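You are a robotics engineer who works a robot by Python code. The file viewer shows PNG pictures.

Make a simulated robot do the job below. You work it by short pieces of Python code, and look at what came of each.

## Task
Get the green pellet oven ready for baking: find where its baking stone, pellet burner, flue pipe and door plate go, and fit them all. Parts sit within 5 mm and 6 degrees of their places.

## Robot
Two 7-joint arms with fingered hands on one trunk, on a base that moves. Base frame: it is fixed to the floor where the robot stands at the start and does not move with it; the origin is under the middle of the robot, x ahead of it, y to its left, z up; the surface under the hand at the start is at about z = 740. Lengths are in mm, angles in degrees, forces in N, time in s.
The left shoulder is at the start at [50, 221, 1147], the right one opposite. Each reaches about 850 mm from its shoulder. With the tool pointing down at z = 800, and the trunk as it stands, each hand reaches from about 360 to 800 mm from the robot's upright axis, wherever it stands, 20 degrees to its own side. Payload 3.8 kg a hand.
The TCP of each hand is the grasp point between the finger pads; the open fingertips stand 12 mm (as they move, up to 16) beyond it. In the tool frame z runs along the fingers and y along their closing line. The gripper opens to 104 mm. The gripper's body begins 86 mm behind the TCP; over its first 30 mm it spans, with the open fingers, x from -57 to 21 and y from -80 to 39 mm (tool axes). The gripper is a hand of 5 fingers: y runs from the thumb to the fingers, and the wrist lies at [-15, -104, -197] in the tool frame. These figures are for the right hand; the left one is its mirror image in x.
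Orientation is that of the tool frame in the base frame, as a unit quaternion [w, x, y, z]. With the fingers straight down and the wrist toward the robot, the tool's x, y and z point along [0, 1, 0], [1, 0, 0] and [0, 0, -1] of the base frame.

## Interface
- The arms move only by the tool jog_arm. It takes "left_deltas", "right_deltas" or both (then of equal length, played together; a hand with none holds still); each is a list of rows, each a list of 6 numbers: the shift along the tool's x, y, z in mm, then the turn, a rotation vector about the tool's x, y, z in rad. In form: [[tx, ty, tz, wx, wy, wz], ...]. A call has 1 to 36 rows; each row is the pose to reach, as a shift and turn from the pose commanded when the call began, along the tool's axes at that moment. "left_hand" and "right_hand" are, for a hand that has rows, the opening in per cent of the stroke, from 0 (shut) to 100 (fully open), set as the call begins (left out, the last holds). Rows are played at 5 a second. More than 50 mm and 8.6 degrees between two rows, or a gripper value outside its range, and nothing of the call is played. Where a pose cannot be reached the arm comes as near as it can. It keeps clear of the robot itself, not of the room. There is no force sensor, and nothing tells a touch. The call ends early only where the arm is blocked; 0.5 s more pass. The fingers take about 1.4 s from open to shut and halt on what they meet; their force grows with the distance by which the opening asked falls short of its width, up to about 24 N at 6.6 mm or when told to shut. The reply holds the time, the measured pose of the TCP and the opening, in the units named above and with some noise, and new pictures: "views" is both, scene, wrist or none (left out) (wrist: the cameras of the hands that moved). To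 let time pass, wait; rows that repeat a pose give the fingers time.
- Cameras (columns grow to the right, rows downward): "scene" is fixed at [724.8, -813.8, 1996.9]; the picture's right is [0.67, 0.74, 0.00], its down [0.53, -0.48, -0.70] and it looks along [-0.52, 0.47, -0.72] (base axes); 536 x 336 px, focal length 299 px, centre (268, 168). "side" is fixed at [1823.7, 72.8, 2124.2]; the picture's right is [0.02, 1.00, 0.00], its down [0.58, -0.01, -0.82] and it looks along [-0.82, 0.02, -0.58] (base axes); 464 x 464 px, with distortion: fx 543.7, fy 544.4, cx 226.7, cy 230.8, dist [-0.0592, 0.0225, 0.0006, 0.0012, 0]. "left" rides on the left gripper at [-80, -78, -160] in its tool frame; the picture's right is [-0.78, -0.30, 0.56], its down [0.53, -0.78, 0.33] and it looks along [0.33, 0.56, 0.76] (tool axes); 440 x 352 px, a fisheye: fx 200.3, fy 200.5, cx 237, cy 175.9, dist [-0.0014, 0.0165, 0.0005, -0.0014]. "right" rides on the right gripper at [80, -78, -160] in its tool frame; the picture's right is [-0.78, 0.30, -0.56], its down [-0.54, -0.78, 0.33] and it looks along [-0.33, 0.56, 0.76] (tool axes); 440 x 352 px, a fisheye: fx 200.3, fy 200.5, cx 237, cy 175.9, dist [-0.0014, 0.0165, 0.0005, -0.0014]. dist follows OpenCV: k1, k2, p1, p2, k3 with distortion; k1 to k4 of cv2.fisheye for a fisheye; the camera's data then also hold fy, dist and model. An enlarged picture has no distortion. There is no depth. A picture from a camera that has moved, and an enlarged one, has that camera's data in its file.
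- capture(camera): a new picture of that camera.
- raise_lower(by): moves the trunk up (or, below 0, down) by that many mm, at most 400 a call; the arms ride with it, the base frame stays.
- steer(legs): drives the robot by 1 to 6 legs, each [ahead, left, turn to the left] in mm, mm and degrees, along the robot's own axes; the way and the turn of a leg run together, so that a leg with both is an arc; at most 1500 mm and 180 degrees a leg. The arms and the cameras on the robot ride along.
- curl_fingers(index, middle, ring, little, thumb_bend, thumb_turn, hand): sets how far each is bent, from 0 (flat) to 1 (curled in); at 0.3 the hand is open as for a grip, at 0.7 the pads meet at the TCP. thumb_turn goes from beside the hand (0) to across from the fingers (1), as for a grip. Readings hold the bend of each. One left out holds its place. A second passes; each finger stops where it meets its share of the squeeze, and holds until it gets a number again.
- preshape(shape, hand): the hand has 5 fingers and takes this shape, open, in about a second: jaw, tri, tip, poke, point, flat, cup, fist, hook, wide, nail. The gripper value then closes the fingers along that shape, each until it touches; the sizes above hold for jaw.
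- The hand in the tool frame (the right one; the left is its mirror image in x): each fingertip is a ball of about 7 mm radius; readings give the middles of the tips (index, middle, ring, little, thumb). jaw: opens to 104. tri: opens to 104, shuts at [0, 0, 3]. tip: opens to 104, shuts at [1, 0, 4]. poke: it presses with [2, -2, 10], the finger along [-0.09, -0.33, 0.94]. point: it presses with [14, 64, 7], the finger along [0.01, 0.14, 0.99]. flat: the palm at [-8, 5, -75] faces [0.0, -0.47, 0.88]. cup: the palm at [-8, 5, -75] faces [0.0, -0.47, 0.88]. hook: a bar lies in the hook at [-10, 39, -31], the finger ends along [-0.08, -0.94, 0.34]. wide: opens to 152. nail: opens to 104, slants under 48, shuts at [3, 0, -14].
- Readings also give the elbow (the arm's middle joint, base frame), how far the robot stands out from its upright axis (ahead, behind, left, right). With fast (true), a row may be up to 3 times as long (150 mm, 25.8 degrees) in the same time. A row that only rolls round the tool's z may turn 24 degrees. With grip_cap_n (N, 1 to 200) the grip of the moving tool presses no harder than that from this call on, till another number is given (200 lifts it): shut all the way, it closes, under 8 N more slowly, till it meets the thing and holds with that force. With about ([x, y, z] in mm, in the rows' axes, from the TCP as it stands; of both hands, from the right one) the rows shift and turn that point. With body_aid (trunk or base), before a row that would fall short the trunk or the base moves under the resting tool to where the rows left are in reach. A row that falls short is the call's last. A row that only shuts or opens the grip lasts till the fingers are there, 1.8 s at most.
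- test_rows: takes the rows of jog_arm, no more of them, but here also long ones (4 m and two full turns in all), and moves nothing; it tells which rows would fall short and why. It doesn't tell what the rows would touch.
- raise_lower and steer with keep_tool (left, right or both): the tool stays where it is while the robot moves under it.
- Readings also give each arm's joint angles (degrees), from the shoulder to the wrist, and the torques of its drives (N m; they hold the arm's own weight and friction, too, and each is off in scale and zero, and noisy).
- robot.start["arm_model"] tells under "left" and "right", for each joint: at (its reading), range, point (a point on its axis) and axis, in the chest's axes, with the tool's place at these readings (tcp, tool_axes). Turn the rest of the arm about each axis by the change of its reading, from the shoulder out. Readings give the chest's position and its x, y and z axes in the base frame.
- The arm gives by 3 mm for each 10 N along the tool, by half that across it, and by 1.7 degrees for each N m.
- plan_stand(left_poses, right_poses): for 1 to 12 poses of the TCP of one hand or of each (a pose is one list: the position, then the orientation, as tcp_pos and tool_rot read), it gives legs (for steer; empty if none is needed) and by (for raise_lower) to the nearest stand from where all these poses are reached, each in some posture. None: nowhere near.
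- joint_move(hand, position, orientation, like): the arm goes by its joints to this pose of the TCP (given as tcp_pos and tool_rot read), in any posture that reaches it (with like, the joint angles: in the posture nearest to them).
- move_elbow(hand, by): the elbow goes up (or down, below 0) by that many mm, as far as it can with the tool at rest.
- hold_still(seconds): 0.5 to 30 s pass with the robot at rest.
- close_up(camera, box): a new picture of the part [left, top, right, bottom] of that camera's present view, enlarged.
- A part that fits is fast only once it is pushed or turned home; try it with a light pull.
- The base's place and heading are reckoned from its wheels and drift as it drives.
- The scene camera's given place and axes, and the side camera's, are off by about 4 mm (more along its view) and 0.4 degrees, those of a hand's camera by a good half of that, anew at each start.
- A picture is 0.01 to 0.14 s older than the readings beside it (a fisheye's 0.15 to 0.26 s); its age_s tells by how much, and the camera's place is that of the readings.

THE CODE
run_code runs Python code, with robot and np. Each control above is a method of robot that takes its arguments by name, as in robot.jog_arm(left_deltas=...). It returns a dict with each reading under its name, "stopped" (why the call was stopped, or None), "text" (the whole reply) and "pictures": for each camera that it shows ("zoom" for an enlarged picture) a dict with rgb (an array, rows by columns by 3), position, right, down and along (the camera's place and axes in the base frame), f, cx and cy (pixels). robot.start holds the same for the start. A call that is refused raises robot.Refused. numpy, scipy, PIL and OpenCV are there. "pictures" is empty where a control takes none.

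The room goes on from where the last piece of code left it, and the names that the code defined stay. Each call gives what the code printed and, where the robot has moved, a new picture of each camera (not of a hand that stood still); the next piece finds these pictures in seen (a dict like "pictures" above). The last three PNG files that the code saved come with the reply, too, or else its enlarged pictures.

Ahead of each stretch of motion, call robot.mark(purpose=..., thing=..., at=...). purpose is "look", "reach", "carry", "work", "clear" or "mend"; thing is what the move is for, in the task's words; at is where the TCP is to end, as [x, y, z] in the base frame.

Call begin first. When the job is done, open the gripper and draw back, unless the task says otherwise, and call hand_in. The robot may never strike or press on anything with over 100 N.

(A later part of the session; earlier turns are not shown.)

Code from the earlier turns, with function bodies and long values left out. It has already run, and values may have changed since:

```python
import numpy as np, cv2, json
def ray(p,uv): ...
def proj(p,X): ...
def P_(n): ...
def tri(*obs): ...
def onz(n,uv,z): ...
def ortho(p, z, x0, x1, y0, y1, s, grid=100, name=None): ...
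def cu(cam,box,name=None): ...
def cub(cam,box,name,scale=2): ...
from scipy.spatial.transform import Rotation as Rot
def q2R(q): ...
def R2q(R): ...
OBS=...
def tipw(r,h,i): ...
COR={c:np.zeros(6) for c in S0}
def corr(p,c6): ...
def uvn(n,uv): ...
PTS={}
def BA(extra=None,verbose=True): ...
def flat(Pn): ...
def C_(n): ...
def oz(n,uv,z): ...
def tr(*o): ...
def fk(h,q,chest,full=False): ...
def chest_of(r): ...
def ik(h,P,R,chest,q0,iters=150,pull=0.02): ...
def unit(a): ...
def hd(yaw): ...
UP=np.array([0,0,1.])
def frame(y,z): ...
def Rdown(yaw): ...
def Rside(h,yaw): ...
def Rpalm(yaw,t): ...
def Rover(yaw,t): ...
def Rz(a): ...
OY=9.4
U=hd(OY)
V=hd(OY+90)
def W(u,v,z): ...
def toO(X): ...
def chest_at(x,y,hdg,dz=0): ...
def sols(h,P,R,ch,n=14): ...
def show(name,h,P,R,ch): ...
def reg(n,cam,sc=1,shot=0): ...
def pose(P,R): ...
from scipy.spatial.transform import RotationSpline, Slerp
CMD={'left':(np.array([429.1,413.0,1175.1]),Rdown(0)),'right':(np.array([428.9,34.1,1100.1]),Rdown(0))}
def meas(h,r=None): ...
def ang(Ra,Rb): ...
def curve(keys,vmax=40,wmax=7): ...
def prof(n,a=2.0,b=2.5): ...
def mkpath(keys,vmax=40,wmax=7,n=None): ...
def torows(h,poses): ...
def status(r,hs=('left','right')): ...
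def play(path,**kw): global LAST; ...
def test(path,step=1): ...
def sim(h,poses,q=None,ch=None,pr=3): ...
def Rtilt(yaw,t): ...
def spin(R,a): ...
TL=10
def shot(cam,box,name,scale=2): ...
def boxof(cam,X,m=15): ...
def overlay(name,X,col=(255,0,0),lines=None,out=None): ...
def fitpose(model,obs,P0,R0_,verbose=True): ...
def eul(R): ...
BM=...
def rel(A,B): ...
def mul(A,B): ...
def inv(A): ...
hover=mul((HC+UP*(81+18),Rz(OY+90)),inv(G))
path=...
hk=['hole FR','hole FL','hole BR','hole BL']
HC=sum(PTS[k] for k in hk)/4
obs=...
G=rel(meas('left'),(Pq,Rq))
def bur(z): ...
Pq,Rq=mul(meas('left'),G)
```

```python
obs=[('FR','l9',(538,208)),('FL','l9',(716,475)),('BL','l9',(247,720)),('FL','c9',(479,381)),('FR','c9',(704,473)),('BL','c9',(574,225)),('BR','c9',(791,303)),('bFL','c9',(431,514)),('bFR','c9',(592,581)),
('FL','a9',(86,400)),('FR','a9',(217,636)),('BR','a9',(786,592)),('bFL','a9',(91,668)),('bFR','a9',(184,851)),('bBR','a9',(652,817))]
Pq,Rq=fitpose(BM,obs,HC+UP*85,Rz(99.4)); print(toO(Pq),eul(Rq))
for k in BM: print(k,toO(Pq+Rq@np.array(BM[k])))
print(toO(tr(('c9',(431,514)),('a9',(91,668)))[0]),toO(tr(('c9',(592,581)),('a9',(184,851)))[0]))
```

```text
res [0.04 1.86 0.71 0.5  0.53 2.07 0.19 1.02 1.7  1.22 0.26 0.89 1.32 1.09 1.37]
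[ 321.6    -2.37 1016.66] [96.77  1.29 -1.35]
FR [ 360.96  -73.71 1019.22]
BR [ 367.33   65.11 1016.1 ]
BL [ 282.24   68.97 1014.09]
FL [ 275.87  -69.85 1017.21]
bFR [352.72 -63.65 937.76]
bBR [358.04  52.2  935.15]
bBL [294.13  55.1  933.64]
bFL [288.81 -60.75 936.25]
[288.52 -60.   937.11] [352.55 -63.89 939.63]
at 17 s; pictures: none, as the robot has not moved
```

```python
def nudge(h,dP,rv=(0,0,0),about=None,base=None):
    P,R=base or CMD[h]; dR=Rot.from_rotvec(np.radians(rv)).as_matrix(); c=P if about is None else np.array(about)
    return c+dR@(P-c)+dP,dR@R
cb=Pq+Rq@np.array([0,0,-81.])
r=play(mkpath({'left':[nudge('left',-4.0*U+2.8*V,(0,0,2.6),cb)]},vmax=5,wmax=2))
SH=5
shot('left',[170,130,350,290],'l10')
shot('scene',[440,125,505,185],'c10')
shot('side',[368,262,440,334],'a10')
```

```text
t 18.5 stopped None base [-0.4, -0.9, 0.0] chest [11.8, 1.3, 1153.5]
left [ 626.9  618.1 1056.9] err [ 1.64 -0.54 -0.42] 0.3 open 11.4 q [81.8, 53.2, -22.6, 42.9, 52.9, -72.4, -19.7] elbow [236.0, 448.4, 1121.5]
   bend [0.65, 0.65, 0.65, 0.69, 0.64, 1.0] tips [[-6.5, 13.2, 4.2], [11.2, 12.9, 3.5], [27.5, 14.1, 0.8], [42.8, 9.9, -12.3], [1.1, -15.8, 2.8]] tq [16.11, 5.11, 5.11, 8.0, 0.59, 1.52, 0.06]
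at 19 s; pictures: scene, left, side, l10.png, c10.png, a10.png
```

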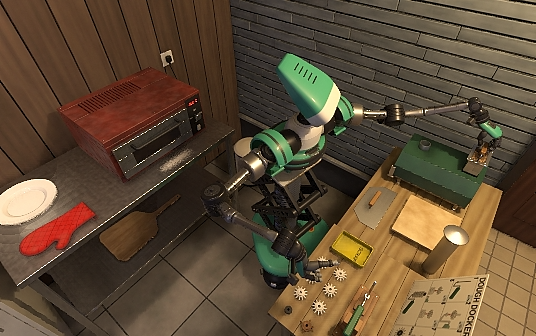

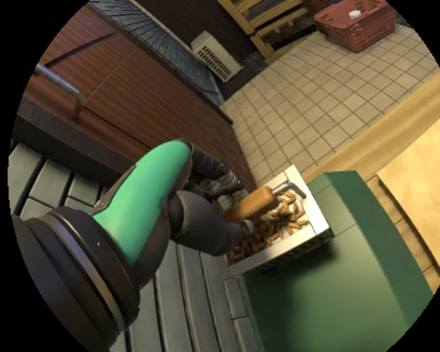

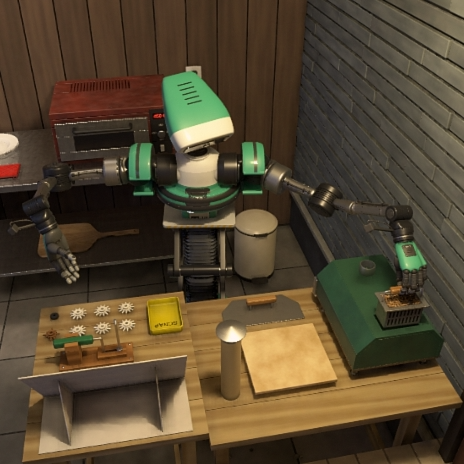

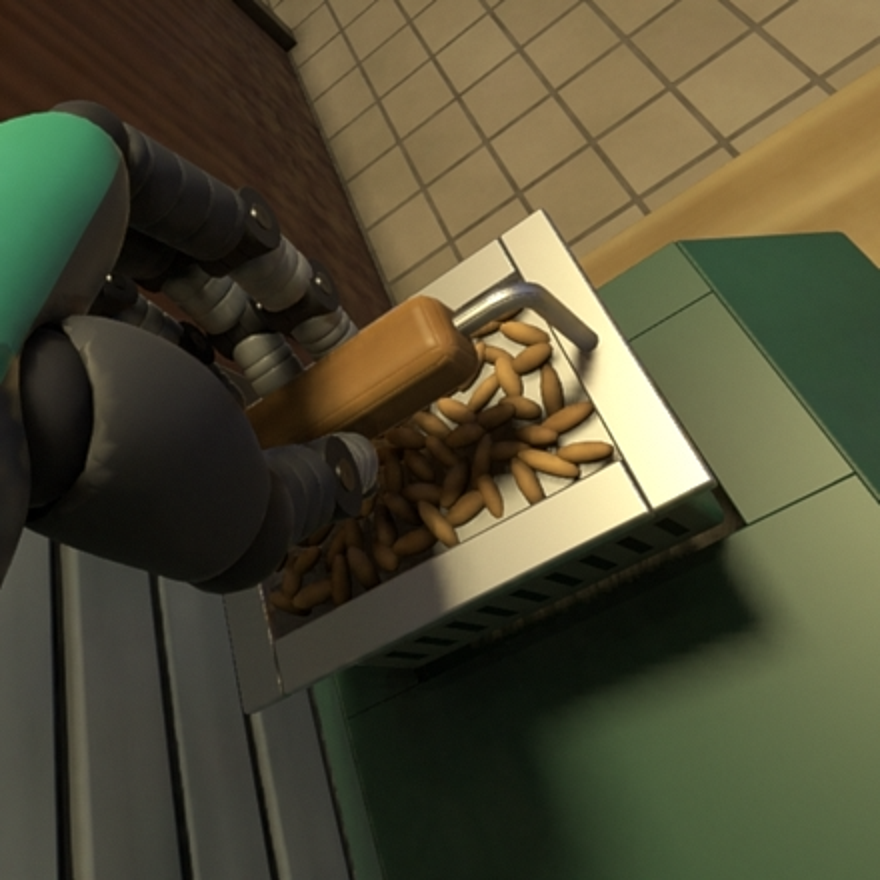

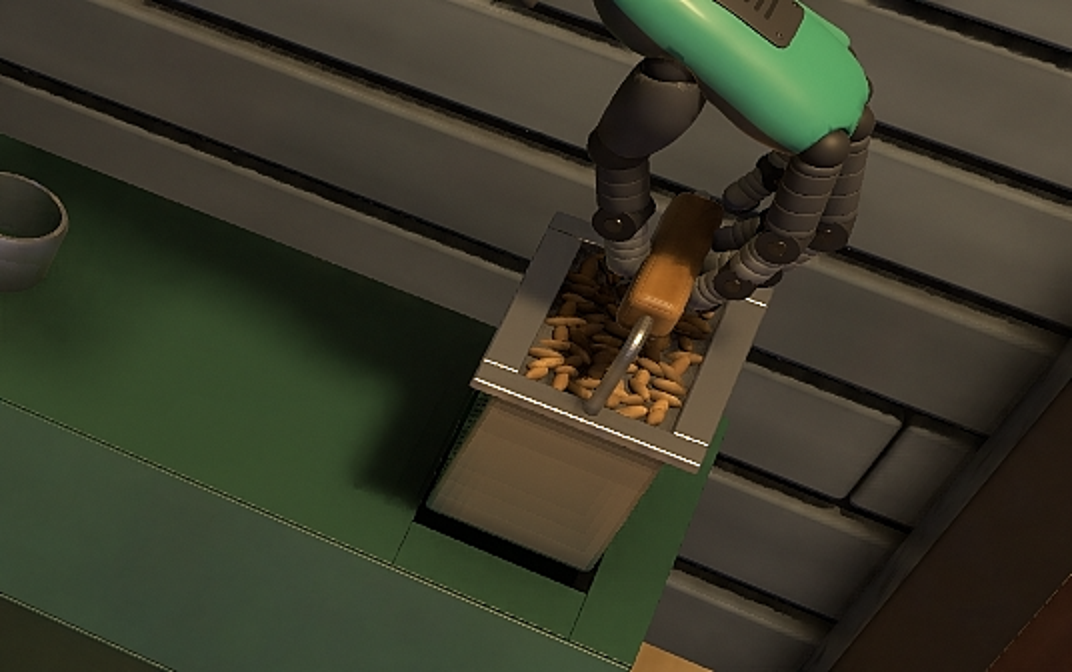

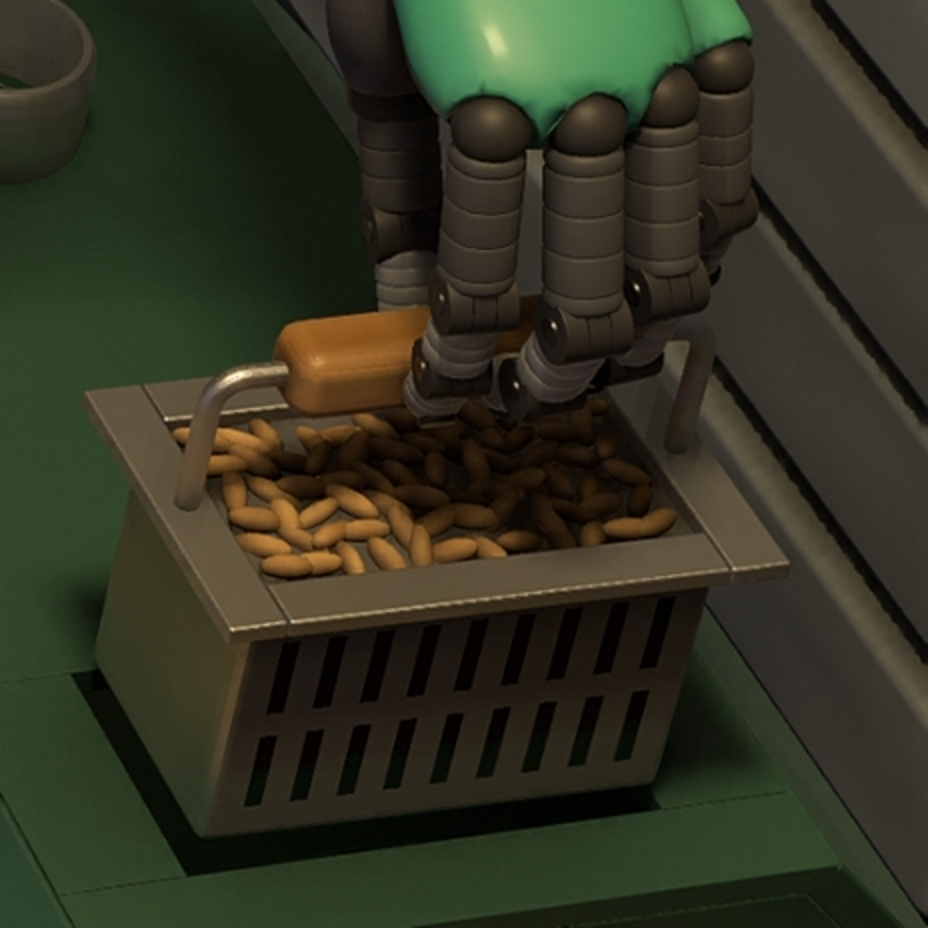

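```python
obs=[('FR','l10',(541,209)),('FL','l10',(716,480)),('BL','l10',(245,714)),('FL','c10',(473,379)),('FR','c10',(699,465)),('BL','c10',(555,212)),('bFL','c10',(425,508)),('bFR','c10',(588,573)),
('FL','a10',(85,391)),('FR','a10',(230,629)),('BR','a10',(789,564)),('bFL','a10',(95,656)),('bFR','a10',(198,839)),('bBR','a10',(652,784))]
Pq,Rq=fitpose(BM,obs,HC+UP*85,Rz(99.4)); print(toO(Pq),eul(Rq))
for k in BM: print(k,toO(Pq+Rq@np.array(BM[k])))
print(toO(tr(('c10',(425,508)),('a10',(95,656)))[0]),toO(tr(('c10',(588,573)),('a10',(198,839)))[0]))
print([toO(PTS[k]) for k in hk])
```

```text
res [0.39 1.53 1.93 1.09 1.08 1.81 0.98 1.42 1.06 0.36 1.1  1.89 1.27 0.87]
[ 316.75   -0.45 1017.77] [99.12  0.58 -0.99]
FR [ 359.    -70.15 1019.21]
BR [ 359.69   68.84 1017.8 ]
BL [ 274.5    69.25 1016.34]
FL [ 273.82  -69.74 1017.74]
bFR [349.85 -59.42 937.93]
bBR [350.42  56.57 936.75]
bBL [286.43  56.87 935.65]
bFL [285.86 -59.12 936.83]
[285.38 -57.82 937.47] [349.96 -59.45 939.74]
[array([284.57, -61.86, 931.92]), array([284.39,  59.57, 931.61]), array([353.72, -62.24, 931.81]), array([353.66,  58.72, 931.86])]
at 19 s; pictures: none, as the robot has not moved
```

```python
P0_,R0_=CMD['left']
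ps=[]
for d in [3,8,15,25,38,52,65,75,80,83]:
    ps.append((P0_-UP*d+U*(0.5+1.2*d/83)-V*0.5*d/83,R0_))
r=play({'left':ps})
SH=6
shot('left',[170,130,350,290],'l11')
shot('scene',[440,125,505,185],'c11')
shot('side',[362,275,434,347],'a11')
```

```text
t 20.9 stopped None base [-0.4, -0.9, 0.0] chest [11.7, 0.9, 1153.6]
left [627.8 617.7 977.1] err [ 0.78 -0.72  2.78] 0.34 open 11.4 q [68.1, 54.1, -19.1, 46.6, 56.7, -64.5, -19.4] elbow [220.4, 451.0, 1084.7]
   bend [0.65, 0.65, 0.66, 0.69, 0.64, 1.0] tips [[-7.4, 13.5, 4.5], [11.2, 12.9, 3.5], [28.4, 12.9, -0.9], [42.8, 9.9, -12.3], [1.1, -15.5, 2.8]] tq [13.67, 8.56, 5.38, 5.98, 0.49, 0.85, 0.05]
at 21 s; pictures: scene, left, side, l11.png, c11.png, a11.png
```

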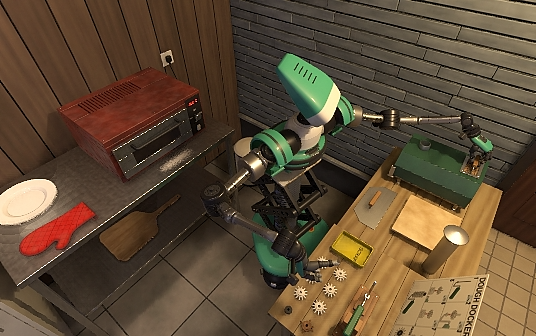

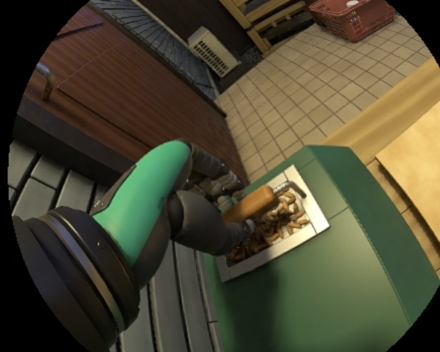

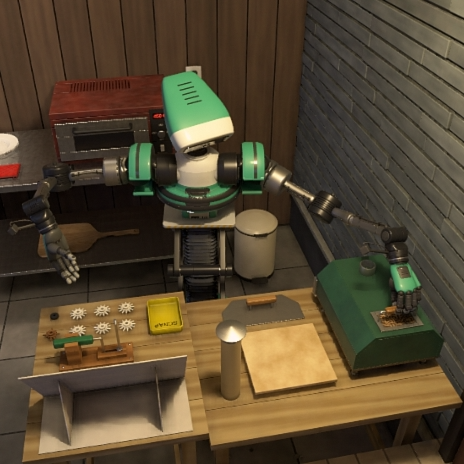

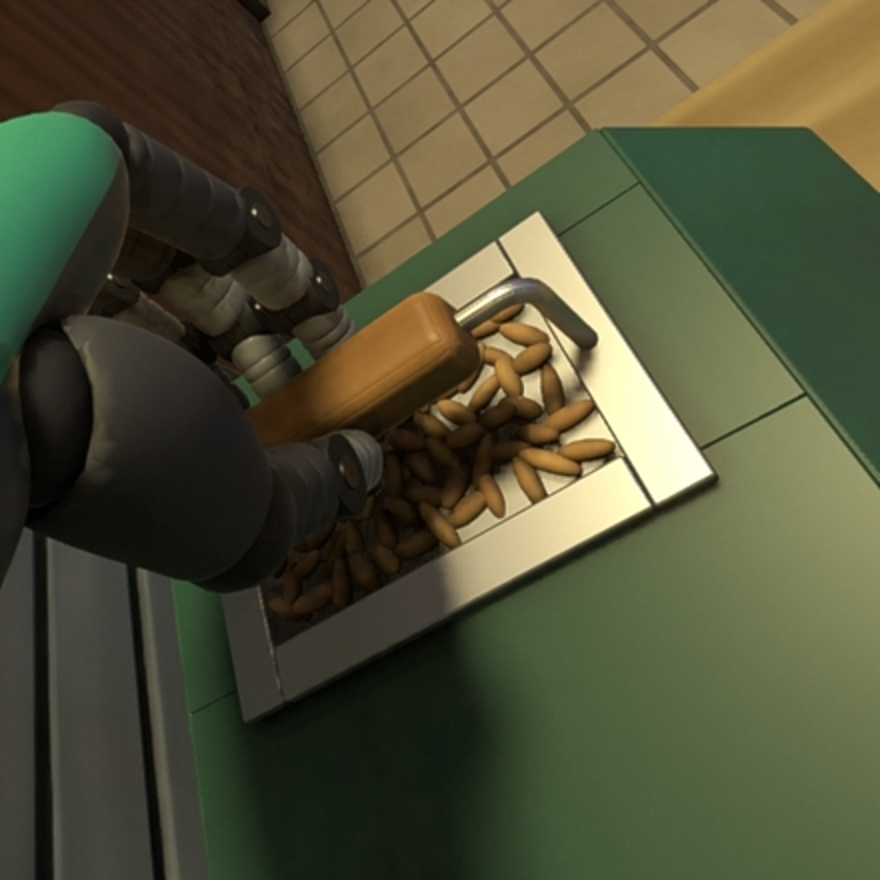

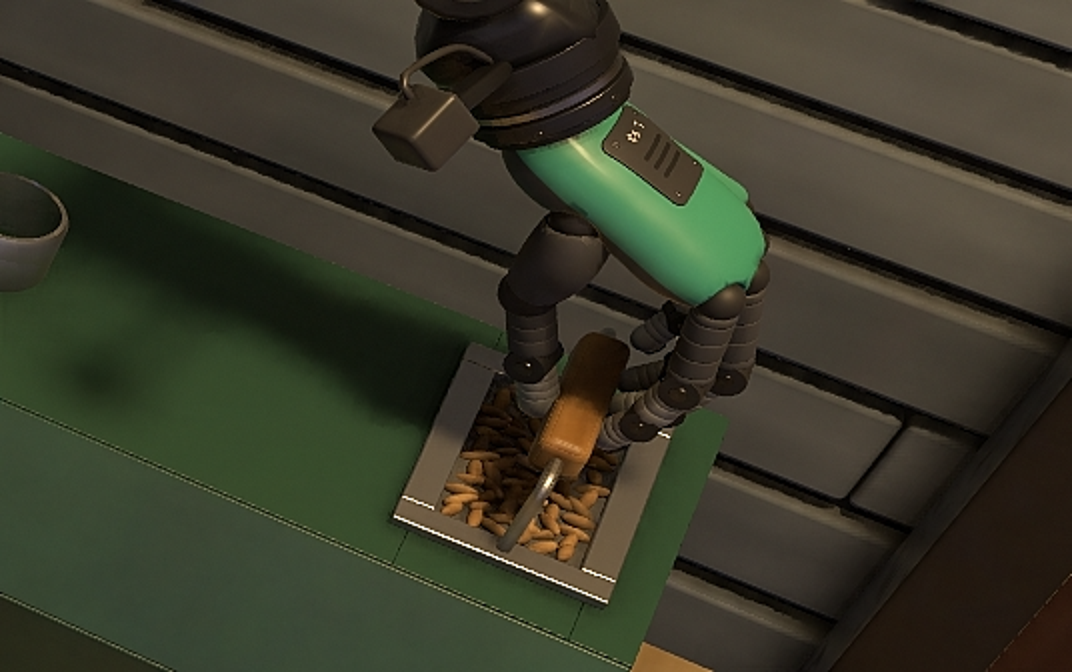

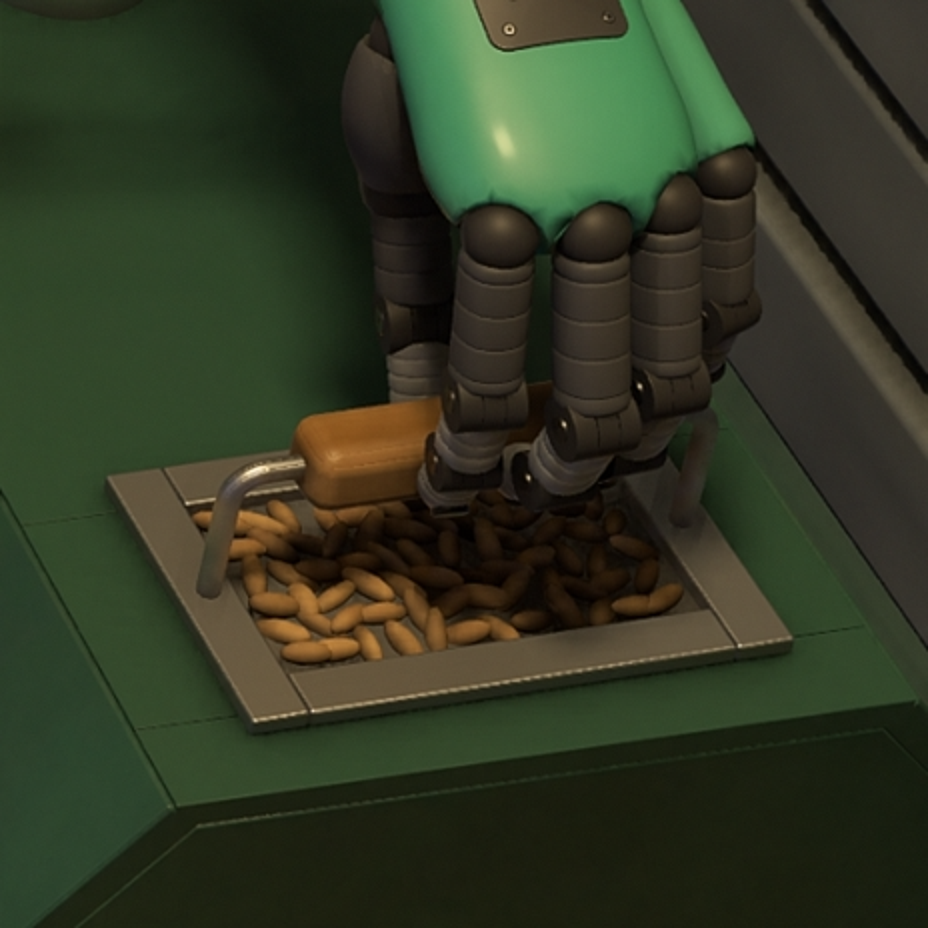

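```python
FC=np.array([743.5,108.8,0]); FZ=955
Rf=Rside('left',-48)
Pf=FC+UP*FZ-Rf@np.array([0,1,-25.])
P0_,R0_=CMD['left']
def mid(Ra,Rb,t): return Slerp([0,1],Rot.from_matrix([Ra,Rb]))(t).as_matrix()
keysF=[(P0_+UP*55-U*8,R0_),(np.array([630,420,1060.]),mid(R0_,Rf,.45)),(np.array([660,240,985.]),mid(R0_,Rf,.9)),(Pf-Rf[:,2]*80,Rf)]
path=mkpath({'left':keysF}); print(len(path['left'])); test(path)
q=sim('left',path['left']+[(Pf,Rf)],pr=3)
for yaw in (-48,-30,-15,0):
    Rc=Rside('left',yaw); Pc=PTS['collar']*[1,1,0]+UP*1190-Rc@np.array([0,1,-25.])
    L,c=curve([(Pf,Rf),(Pf+np.array([-20,20,100]),Rf),(np.array([540,380,1195.]),mid(Rf,Rc,.6)),(Pc,Rc),(Pc-UP*43,Rc)])
    ps=[c(t) for t in np.linspace(0,1,20)]
    print(yaw); sim('left',ps,q,pr=5); test({'left':path['left'][::3]+ps})
```

```text
19
every row is in reach
left fingertips at the last pose, as now bent (base frame): [[719.0, 155.0, 963.0], [719.0, 155.0, 944.0], [717.0, 158.0, 927.0], [707.0, 164.0, 912.0], [697.0, 136.0, 955.0]]
0 [625. 618. 986.] [ 68.  55. -19.  48.  57. -65. -18.] [ 217.  455. 1084.] 
3 [ 621.  566. 1049.] [ 66.  58. -16.  61.  62. -72.  -4.] [ 203.  465. 1087.] 
6 [ 626.  473. 1058.] [ 49.  60.  -8.  79.  70. -65.  21.] [ 172.  473. 1055.] 
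9 [ 634.  383. 1054.] [ 34.  56.  -1.  94.  67. -53.  45.] [ 150.  463. 1013.] 
12 [ 645.  307. 1018.] [ 24.  42.   1. 102.  54. -38.  63.] [137. 418. 948.] 
15 [671. 210. 974.] [ 22.  19.  -3.  98.  35. -24.  71.] [147. 315. 887.] 
18 [706. 149. 955.] [ 27.   7.  -6.  87.  27. -16.  73.] [173. 256. 884.] 
19 [759.  90. 955.] [ 39.  -2.  -8.  70.  20. -11.  72.] [225. 209. 912.] 
-48
0 [759.  90. 955.] [ 39.  -1.  -8.  70.  19. -10.  74.] [225. 211. 912.] 
5 [ 696.  164. 1116.] [ 38.  10.  -4. 102.  19. -40.  86.] [219. 268. 912.] 
10 [ 589.  313. 1186.] [ 28.  30.  18. 119.  48. -54.  82.] [162. 375. 924.] 
15 [ 473.  472. 1194.] [ 14.  37.  51. 113.  81. -65.  62.] [ 91. 417. 932.] 
19 [ 406.  565. 1147.] [  8.  37.  66. 100.  94. -74.  45.] [ 64. 418. 930.] 
every row is in reach
left fingertips at the last pose, as now bent (base frame): [[420.0, 571.0, 1155.0], [420.0, 571.0, 1136.0], [417.0, 574.0, 1119.0], [407.0, 581.0, 1104.0], [397.0, 552.0, 1147.0]]
-30
0 [759.  90. 955.] [ 39.  -1.  -8.  70.  19. -10.  74.] [225. 211. 912.] 
5 [ 696.  164. 1116.] [ 37.   8.  -4. 102.  15. -41.  87.] [218. 260. 910.] 
10 [ 587.  313. 1186.] [ 28.  24.  17. 123.  32. -57.  88.] [169. 346. 910.] 
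15 [ 475.  475. 1194.] [ 14.  31.  50. 124.  59. -62.  75.] [ 93. 391. 912.] 
19 [ 411.  571. 1147.] [  7.  28.  66. 115.  74. -64.  58.] [ 58. 382. 902.] 
every row is in reach
left fingertips at the last pose, as now bent (base frame): [[422.0, 580.0, 1156.0], [422.0, 580.0, 1137.0], [419.0, 582.0, 1120.0], [407.0, 586.0, 1105.0], [407.0, 556.0, 1148.0]]
-15
0 [759.  90. 955.] [ 39.  -1.  -8.  70.  19. -10.  74.] [225. 211. 912.] 
5 [ 695.  164. 1117.] [ 37.   7.  -3. 103.  12. -41.  88.] [217. 254. 908.] 
10 [ 586.  314. 1186.] [ 29.  18.  15. 127.  19. -60.  92.] [175. 321. 902.] 
15 [ 476.  479. 1194.] [ 16.  25.  46. 132.  38. -64.  84.] [107. 365. 898.] 
19 [ 414.  577. 1147.] [  8.  21.  62. 125.  51. -58.  70.] [ 65. 352. 886.] 
every row is in reach
left fingertips at the last pose, as now bent (base frame): [[422.0, 588.0, 1156.0], [422.0, 588.0, 1137.0], [418.0, 589.0, 1120.0], [406.0, 590.0, 1105.0], [414.0, 561.0, 1148.0]]
0
0 [759.  90. 955.] [ 39.  -1.  -8.  70.  19. -10.  74.] [225. 211. 912.] 
5 [ 694.  165. 1118.] [ 37.   5.  -3. 104.   9. -42.  89.] [216. 247. 907.] 
10 [ 584.  316. 1187.] [ 30.  14.  12. 129.   6. -62.  95.] [181. 297. 896.] 
15 [ 475.  483. 1194.] [ 20.  19.  39. 136.  16. -67.  91.] [128. 336. 889.] 
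19 [ 415.  583. 1147.] [ 12.  15.  56. 132.  24. -57.  83.] [ 85. 322. 875.] 
every row is in reach
left fingertips at the last pose, as now bent (base frame): [[420.0, 596.0, 1156.0], [420.0, 596.0, 1137.0], [416.0, 596.0, 1120.0], [404.0, 593.0, 1105.0], [419.0, 567.0, 1147.0]]
at 21 s; pictures: scene, side
```

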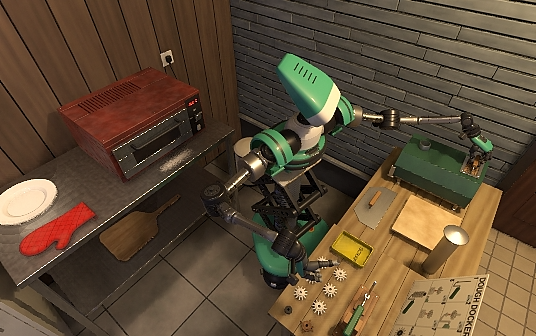

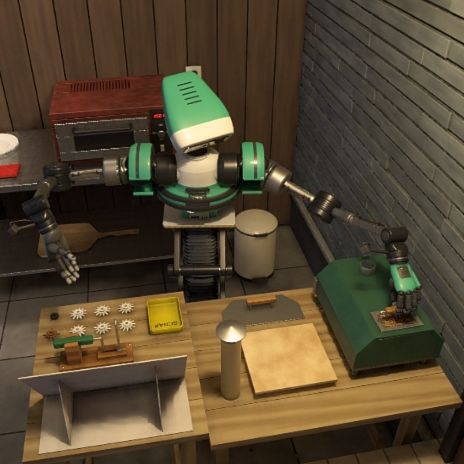

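```python
robot.mark(purpose='clear',thing='pellet burner',at=[float(x) for x in keysF[0][0]])
path=mkpath({'left':keysF})
hold=[(P0_+UP*1,R0_),(P0_+UP*2.5,R0_)]
r=play({'left':hold+path['left'][:2]},left_hand=100) if False else None
robot.mark(purpose='reach',thing='flue pipe',at=[float(x) for x in Pf])
r=play({'left':hold+path['left']},left_hand=100)
SH=7
shot('left',[150,90,370,330],'l12')
shot('side',[362,275,434,347],'a12')
shot('side',[195,285,305,405],'a13')
print(overlay('l12',[FC+UP*z+28.3*hd(a) for z in (740,955) for a in range(0,360,30)])[:2])
```

```text
t 26.1 stopped None base [-0.4, -0.9, 0.0] chest [10.9, -0.3, 1152.7]
left [707.  149.4 955.7] err [1.05 0.4  0.7 ] 0.32 open 97.2 q [27.3, 6.6, -5.6, 87.0, 27.7, -16.5, 71.4] elbow [177.1, 254.6, 883.3]
   bend [0.3, 0.3, 0.3, 0.3, 0.35, 0.97] tips [[-5.9, 59.3, 3.2], [11.3, 59.4, 3.9], [27.3, 59.9, 1.0], [42.7, 57.1, -19.4], [-0.6, -60.4, 1.2]] tq [12.75, 1.43, 1.07, 8.3, 0.21, 1.25, -0.07]
[[130.88 523.83]
 [112.56 513.64]]
at 29 s; pictures: scene, left, side, a12.png, a13.png, l12.png
```

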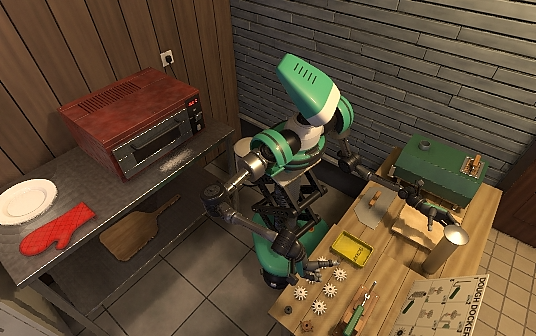

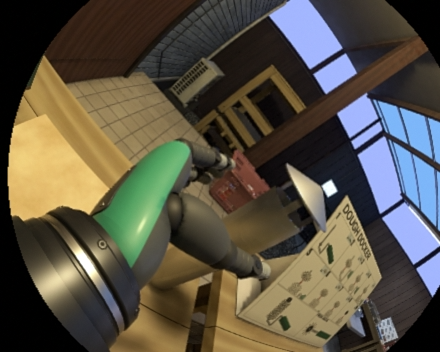

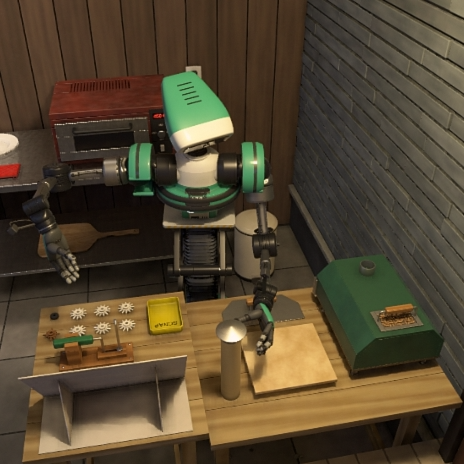

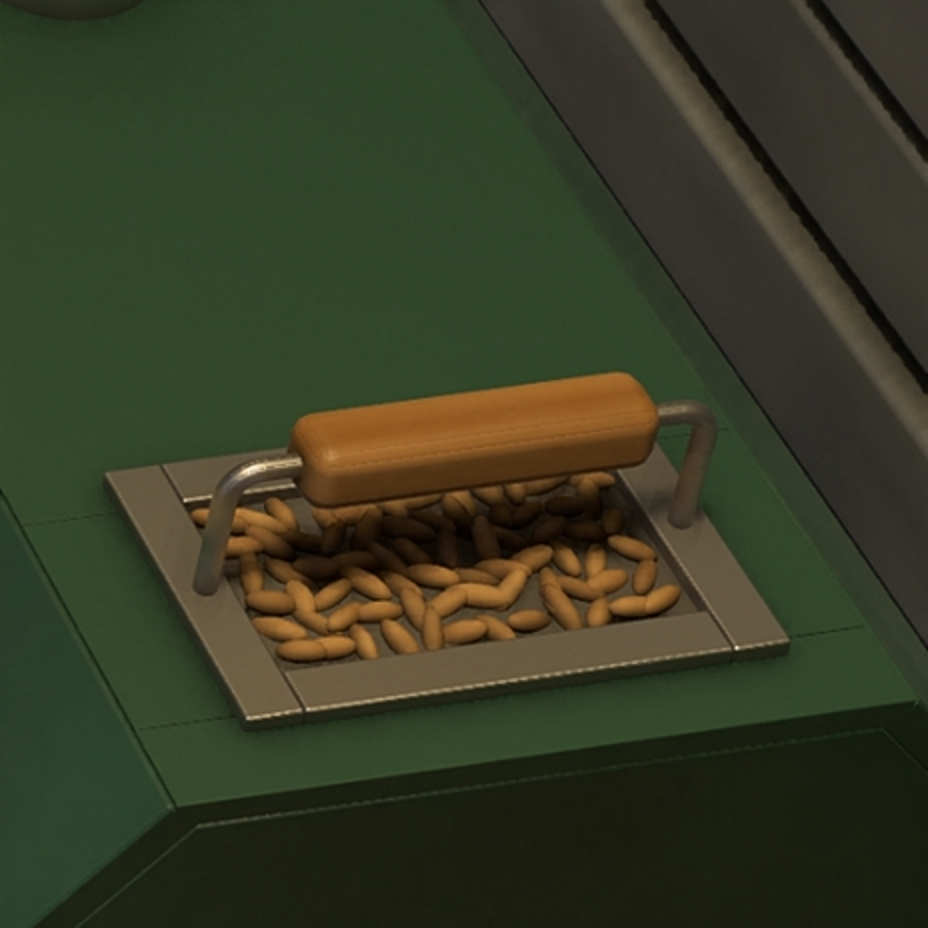

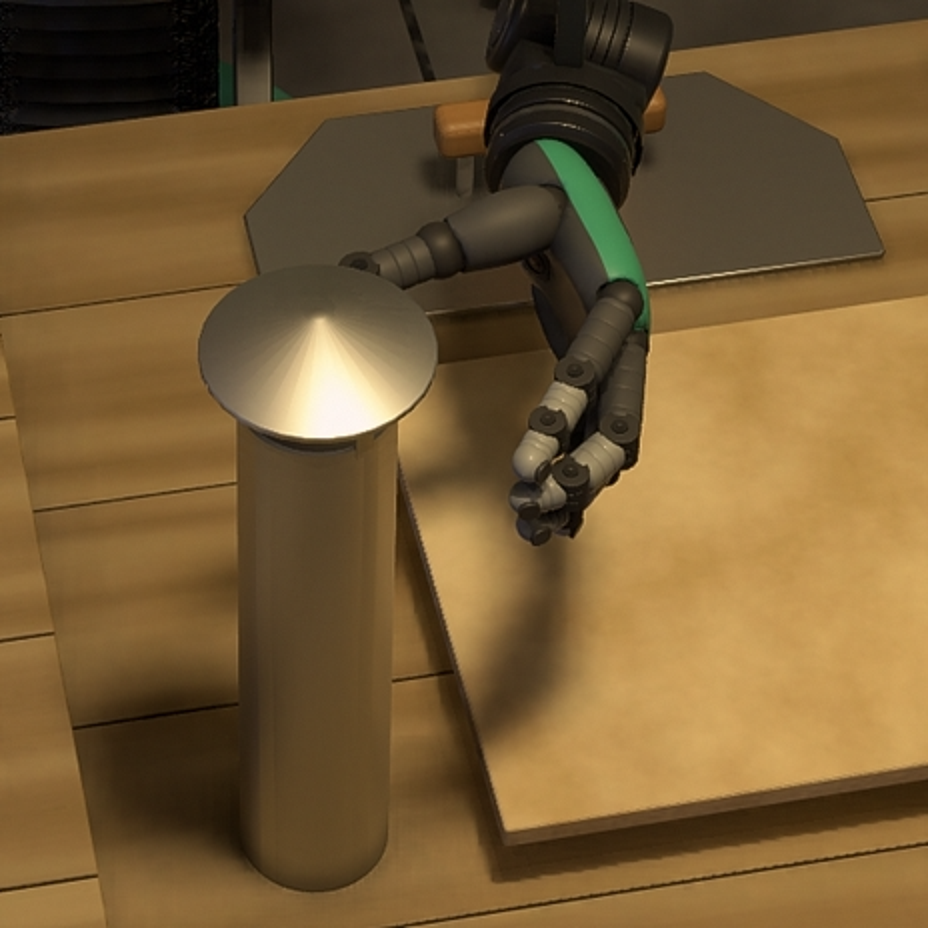

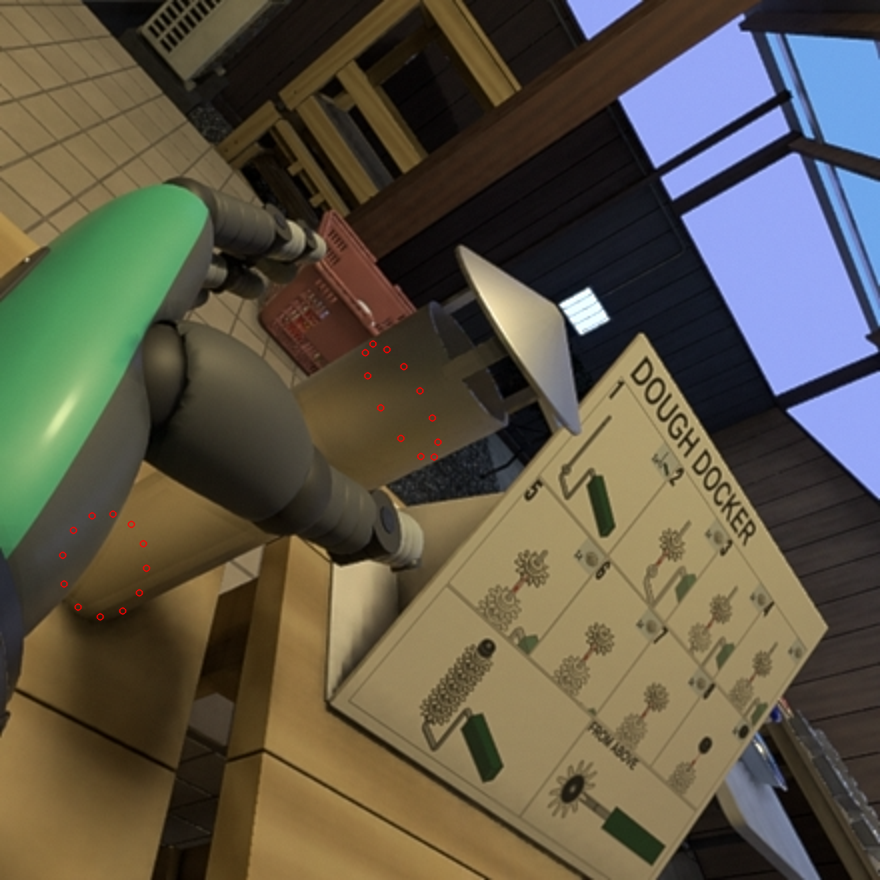

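```python
r=play(mkpath({'left':[(Pf,Rf)]},vmax=25))
r=play({'left':[CMD['left']]},left_hand=0)
SH=8
shot('left',[150,90,370,330],'l13')
shot('side',[195,285,305,405],'a14')
shot('scene',[405,195,485,285],'c14')
```

```text
t 32.5 stopped None base [-0.4, -0.9, 0.0] chest [10.8, -0.4, 1152.7]
left [761.8  90.  954.7] err [ 2.31  0.45 -0.3 ] 0.15 open 97.2 q [39.0, -2.3, -6.6, 69.1, 22.8, -10.9, 69.0] elbow [226.7, 204.4, 911.0]
   bend [0.3, 0.3, 0.3, 0.3, 0.35, 0.97] tips [[-5.9, 59.3, 3.2], [11.3, 59.4, 3.9], [27.3, 59.9, 1.0], [42.7, 57.1, -19.4], [-0.6, -60.4, 1.2]] tq [14.83, -1.38, 0.17, 8.02, 0.02, 1.28, -0.11]
t 35.3 stopped None base [-0.4, -0.9, 0.0] chest [10.9, -0.3, 1152.7]
left [762.2  90.  954.3] err [ 2.71  0.45 -0.7 ] 0.19 open 40.0 q [39.1, -2.3, -6.6, 69.0, 22.8, -10.8, 69.0] elbow [226.7, 204.4, 911.0]
   bend [0.57, 0.59, 0.58, 0.52, 0.51, 1.0] tips [[-6.0, 23.7, 3.7], [10.9, 21.8, 3.8], [28.0, 23.9, -0.3], [42.5, 32.1, -12.7], [-0.2, -33.7, 2.5]] tq [14.66, -1.46, 0.36, 8.78, 0.11, 1.16, -0.03]
at 35 s; pictures: scene, left, side, l13.png, a14.png, c14.png
```

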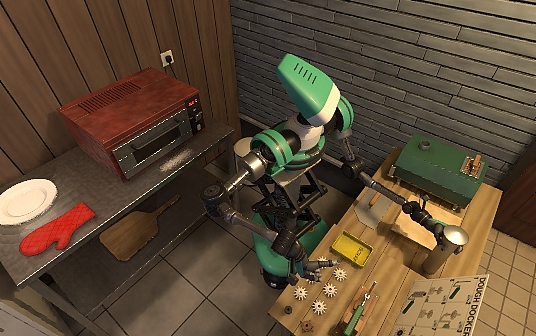

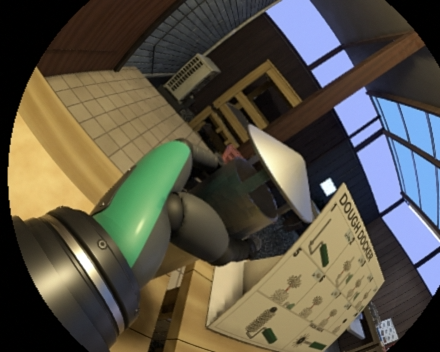

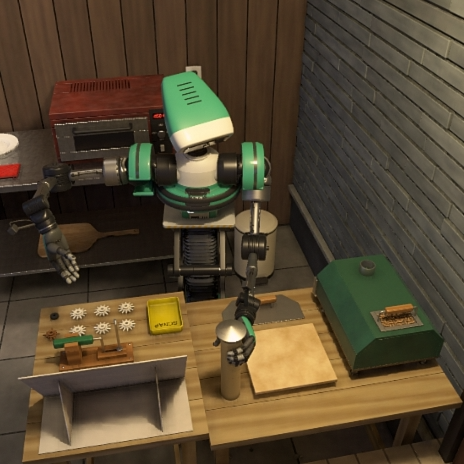

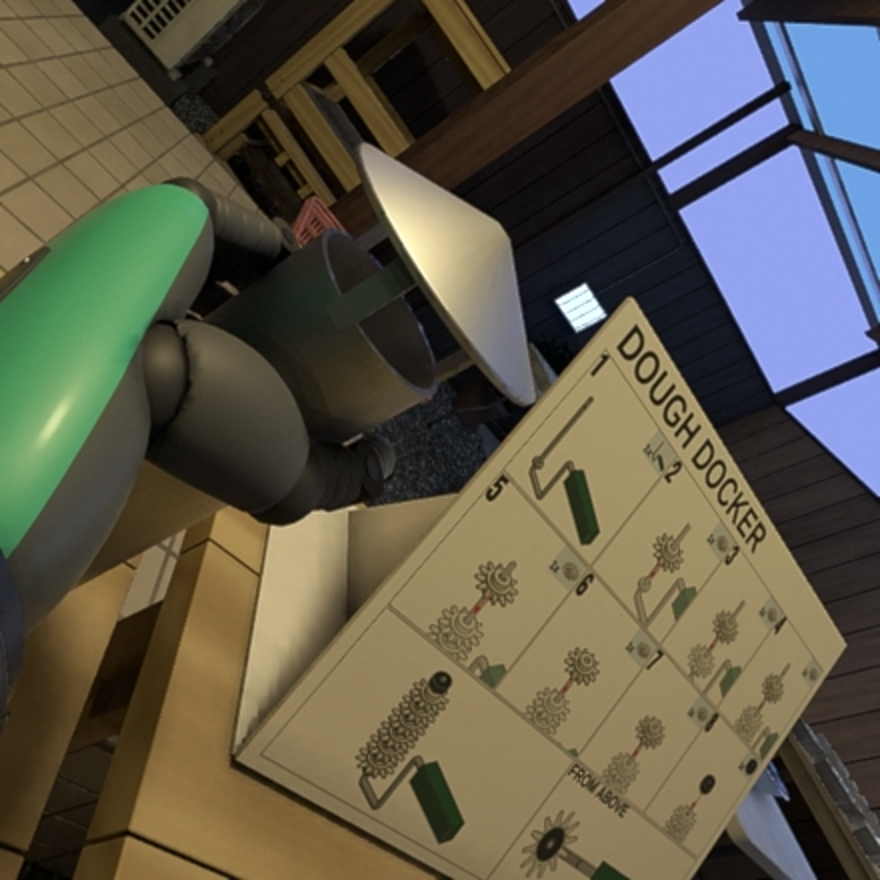

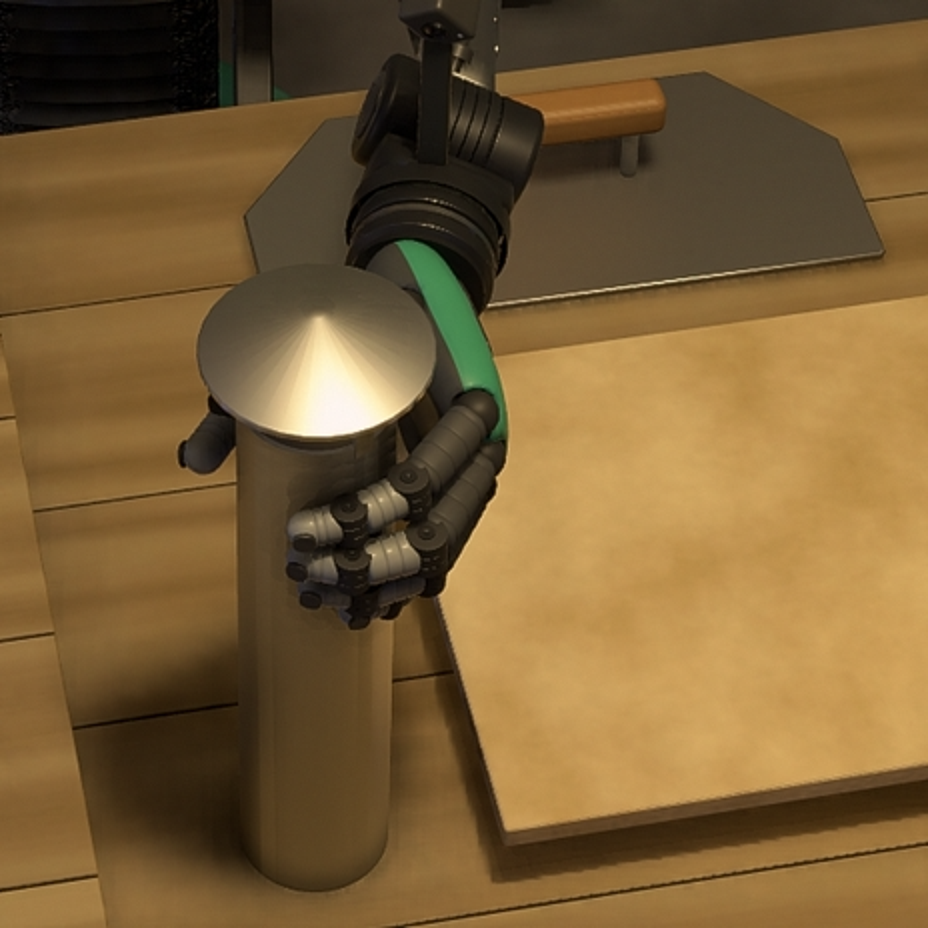

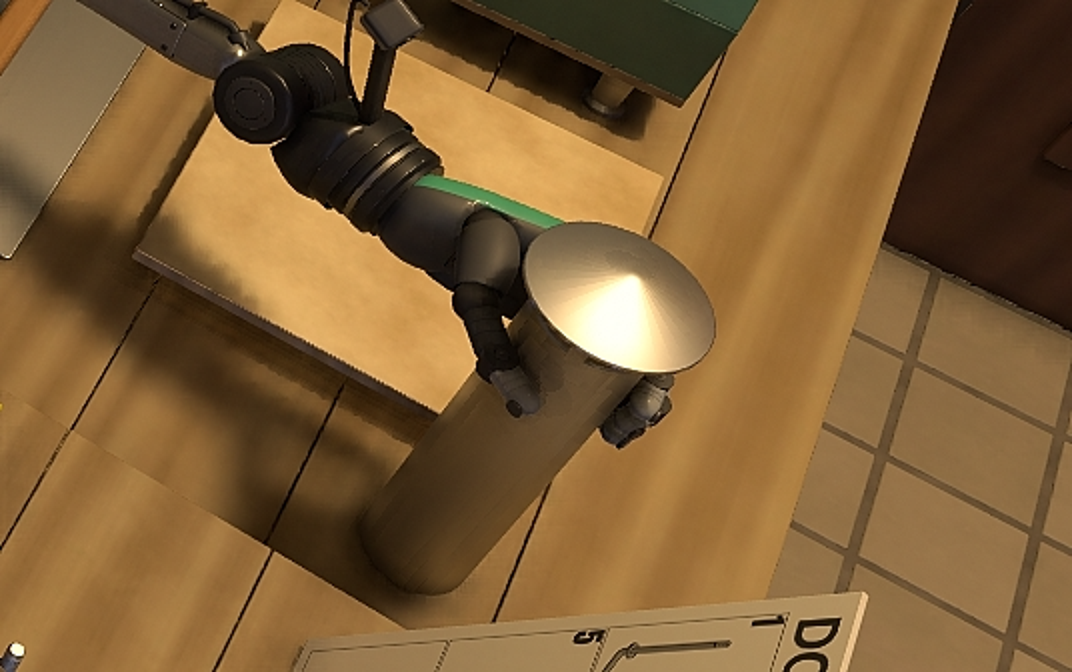

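```python
GF=rel(meas('left'),(FC+UP*740,np.eye(3))); print(GF[0])
Rc=Rside('left',-30)
CC=PTS['collar'].copy(); print(CC)
Pc=CC+UP*18-Rc@GF[0]
keysC=[(Pf+np.array([-8,4,70]),Rf),(np.array([650,220,1150.]),mid(Rf,Rc,.3)),(np.array([530,400,1203.]),mid(Rf,Rc,.7)),(Pc,Rc)]
path=mkpath({'left':keysC},vmax=36); print(len(path['left'])); test(path)
for P,R in path['left']: print(toO(P+R@GF[0]).round(0),end=' ')
robot.mark(purpose='carry',thing='flue pipe',at=[float(x) for x in Pc-UP*47])
r=play(path)
SH=9
shot('left',[150,90,370,330],'l15')
shot('side',[325,165,430,285],'a15')
shot('scene',[395,75,480,160],'c15')
```

```text
[214.37  -1.03 -25.93]
[390.15 584.45 960.96]
22
every row is in reach
left fingertips at the last pose, as now bent (base frame): [[430.0, 591.0, 1200.0], [429.0, 589.0, 1183.0], [426.0, 592.0, 1166.0], [420.0, 606.0, 1151.0], [400.0, 541.0, 1194.0]]
[ 346. -529.  751.] [ 344. -527.  780.] [ 339. -523.  815.] [ 328. -508.  846.] [ 315. -486.  870.] [ 300. -461.  891.] [ 285. -434.  909.] [ 270. -406.  925.] [ 255. -377.  939.] [ 240. -347.  951.] [ 225. -317.  963.] [ 211. -286.  973.] [ 197. -254.  981.] [ 182. -222.  986.] [ 167. -190.  989.] [ 152. -158.  989.] [ 137. -126.  988.] [122. -94. 987.] [107. -62. 986.] [ 91. -29. 983.] [ 82.  -9. 980.] [ 78.  -1. 979.] t 40.2 stopped None base [-0.3, -1.0, 0.0] chest [13.0, -2.6, 1152.9]
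left [ 416.7  567.7 1196.2] err [ 3.58 -4.68  2.87] 4.92 open 17.1 q [8.3, 33.3, 65.0, 115.1, 73.3, -62.1, 67.2] elbow [64.8, 403.8, 920.5]
   bend [0.68, 0.72, 0.69, 0.63, 0.59, 0.93] tips [[-6.0, 12.9, 2.0], [10.0, 2.3, -0.4], [27.6, 10.3, -2.2], [40.9, 18.9, -13.8], [-14.0, -18.8, 2.0]] tq [4.37, 14.29, 6.79, 4.67, -2.24, 1.17, -2.14]
at 40 s; pictures: scene, left, side, l15.png, a15.png, c15.png
```

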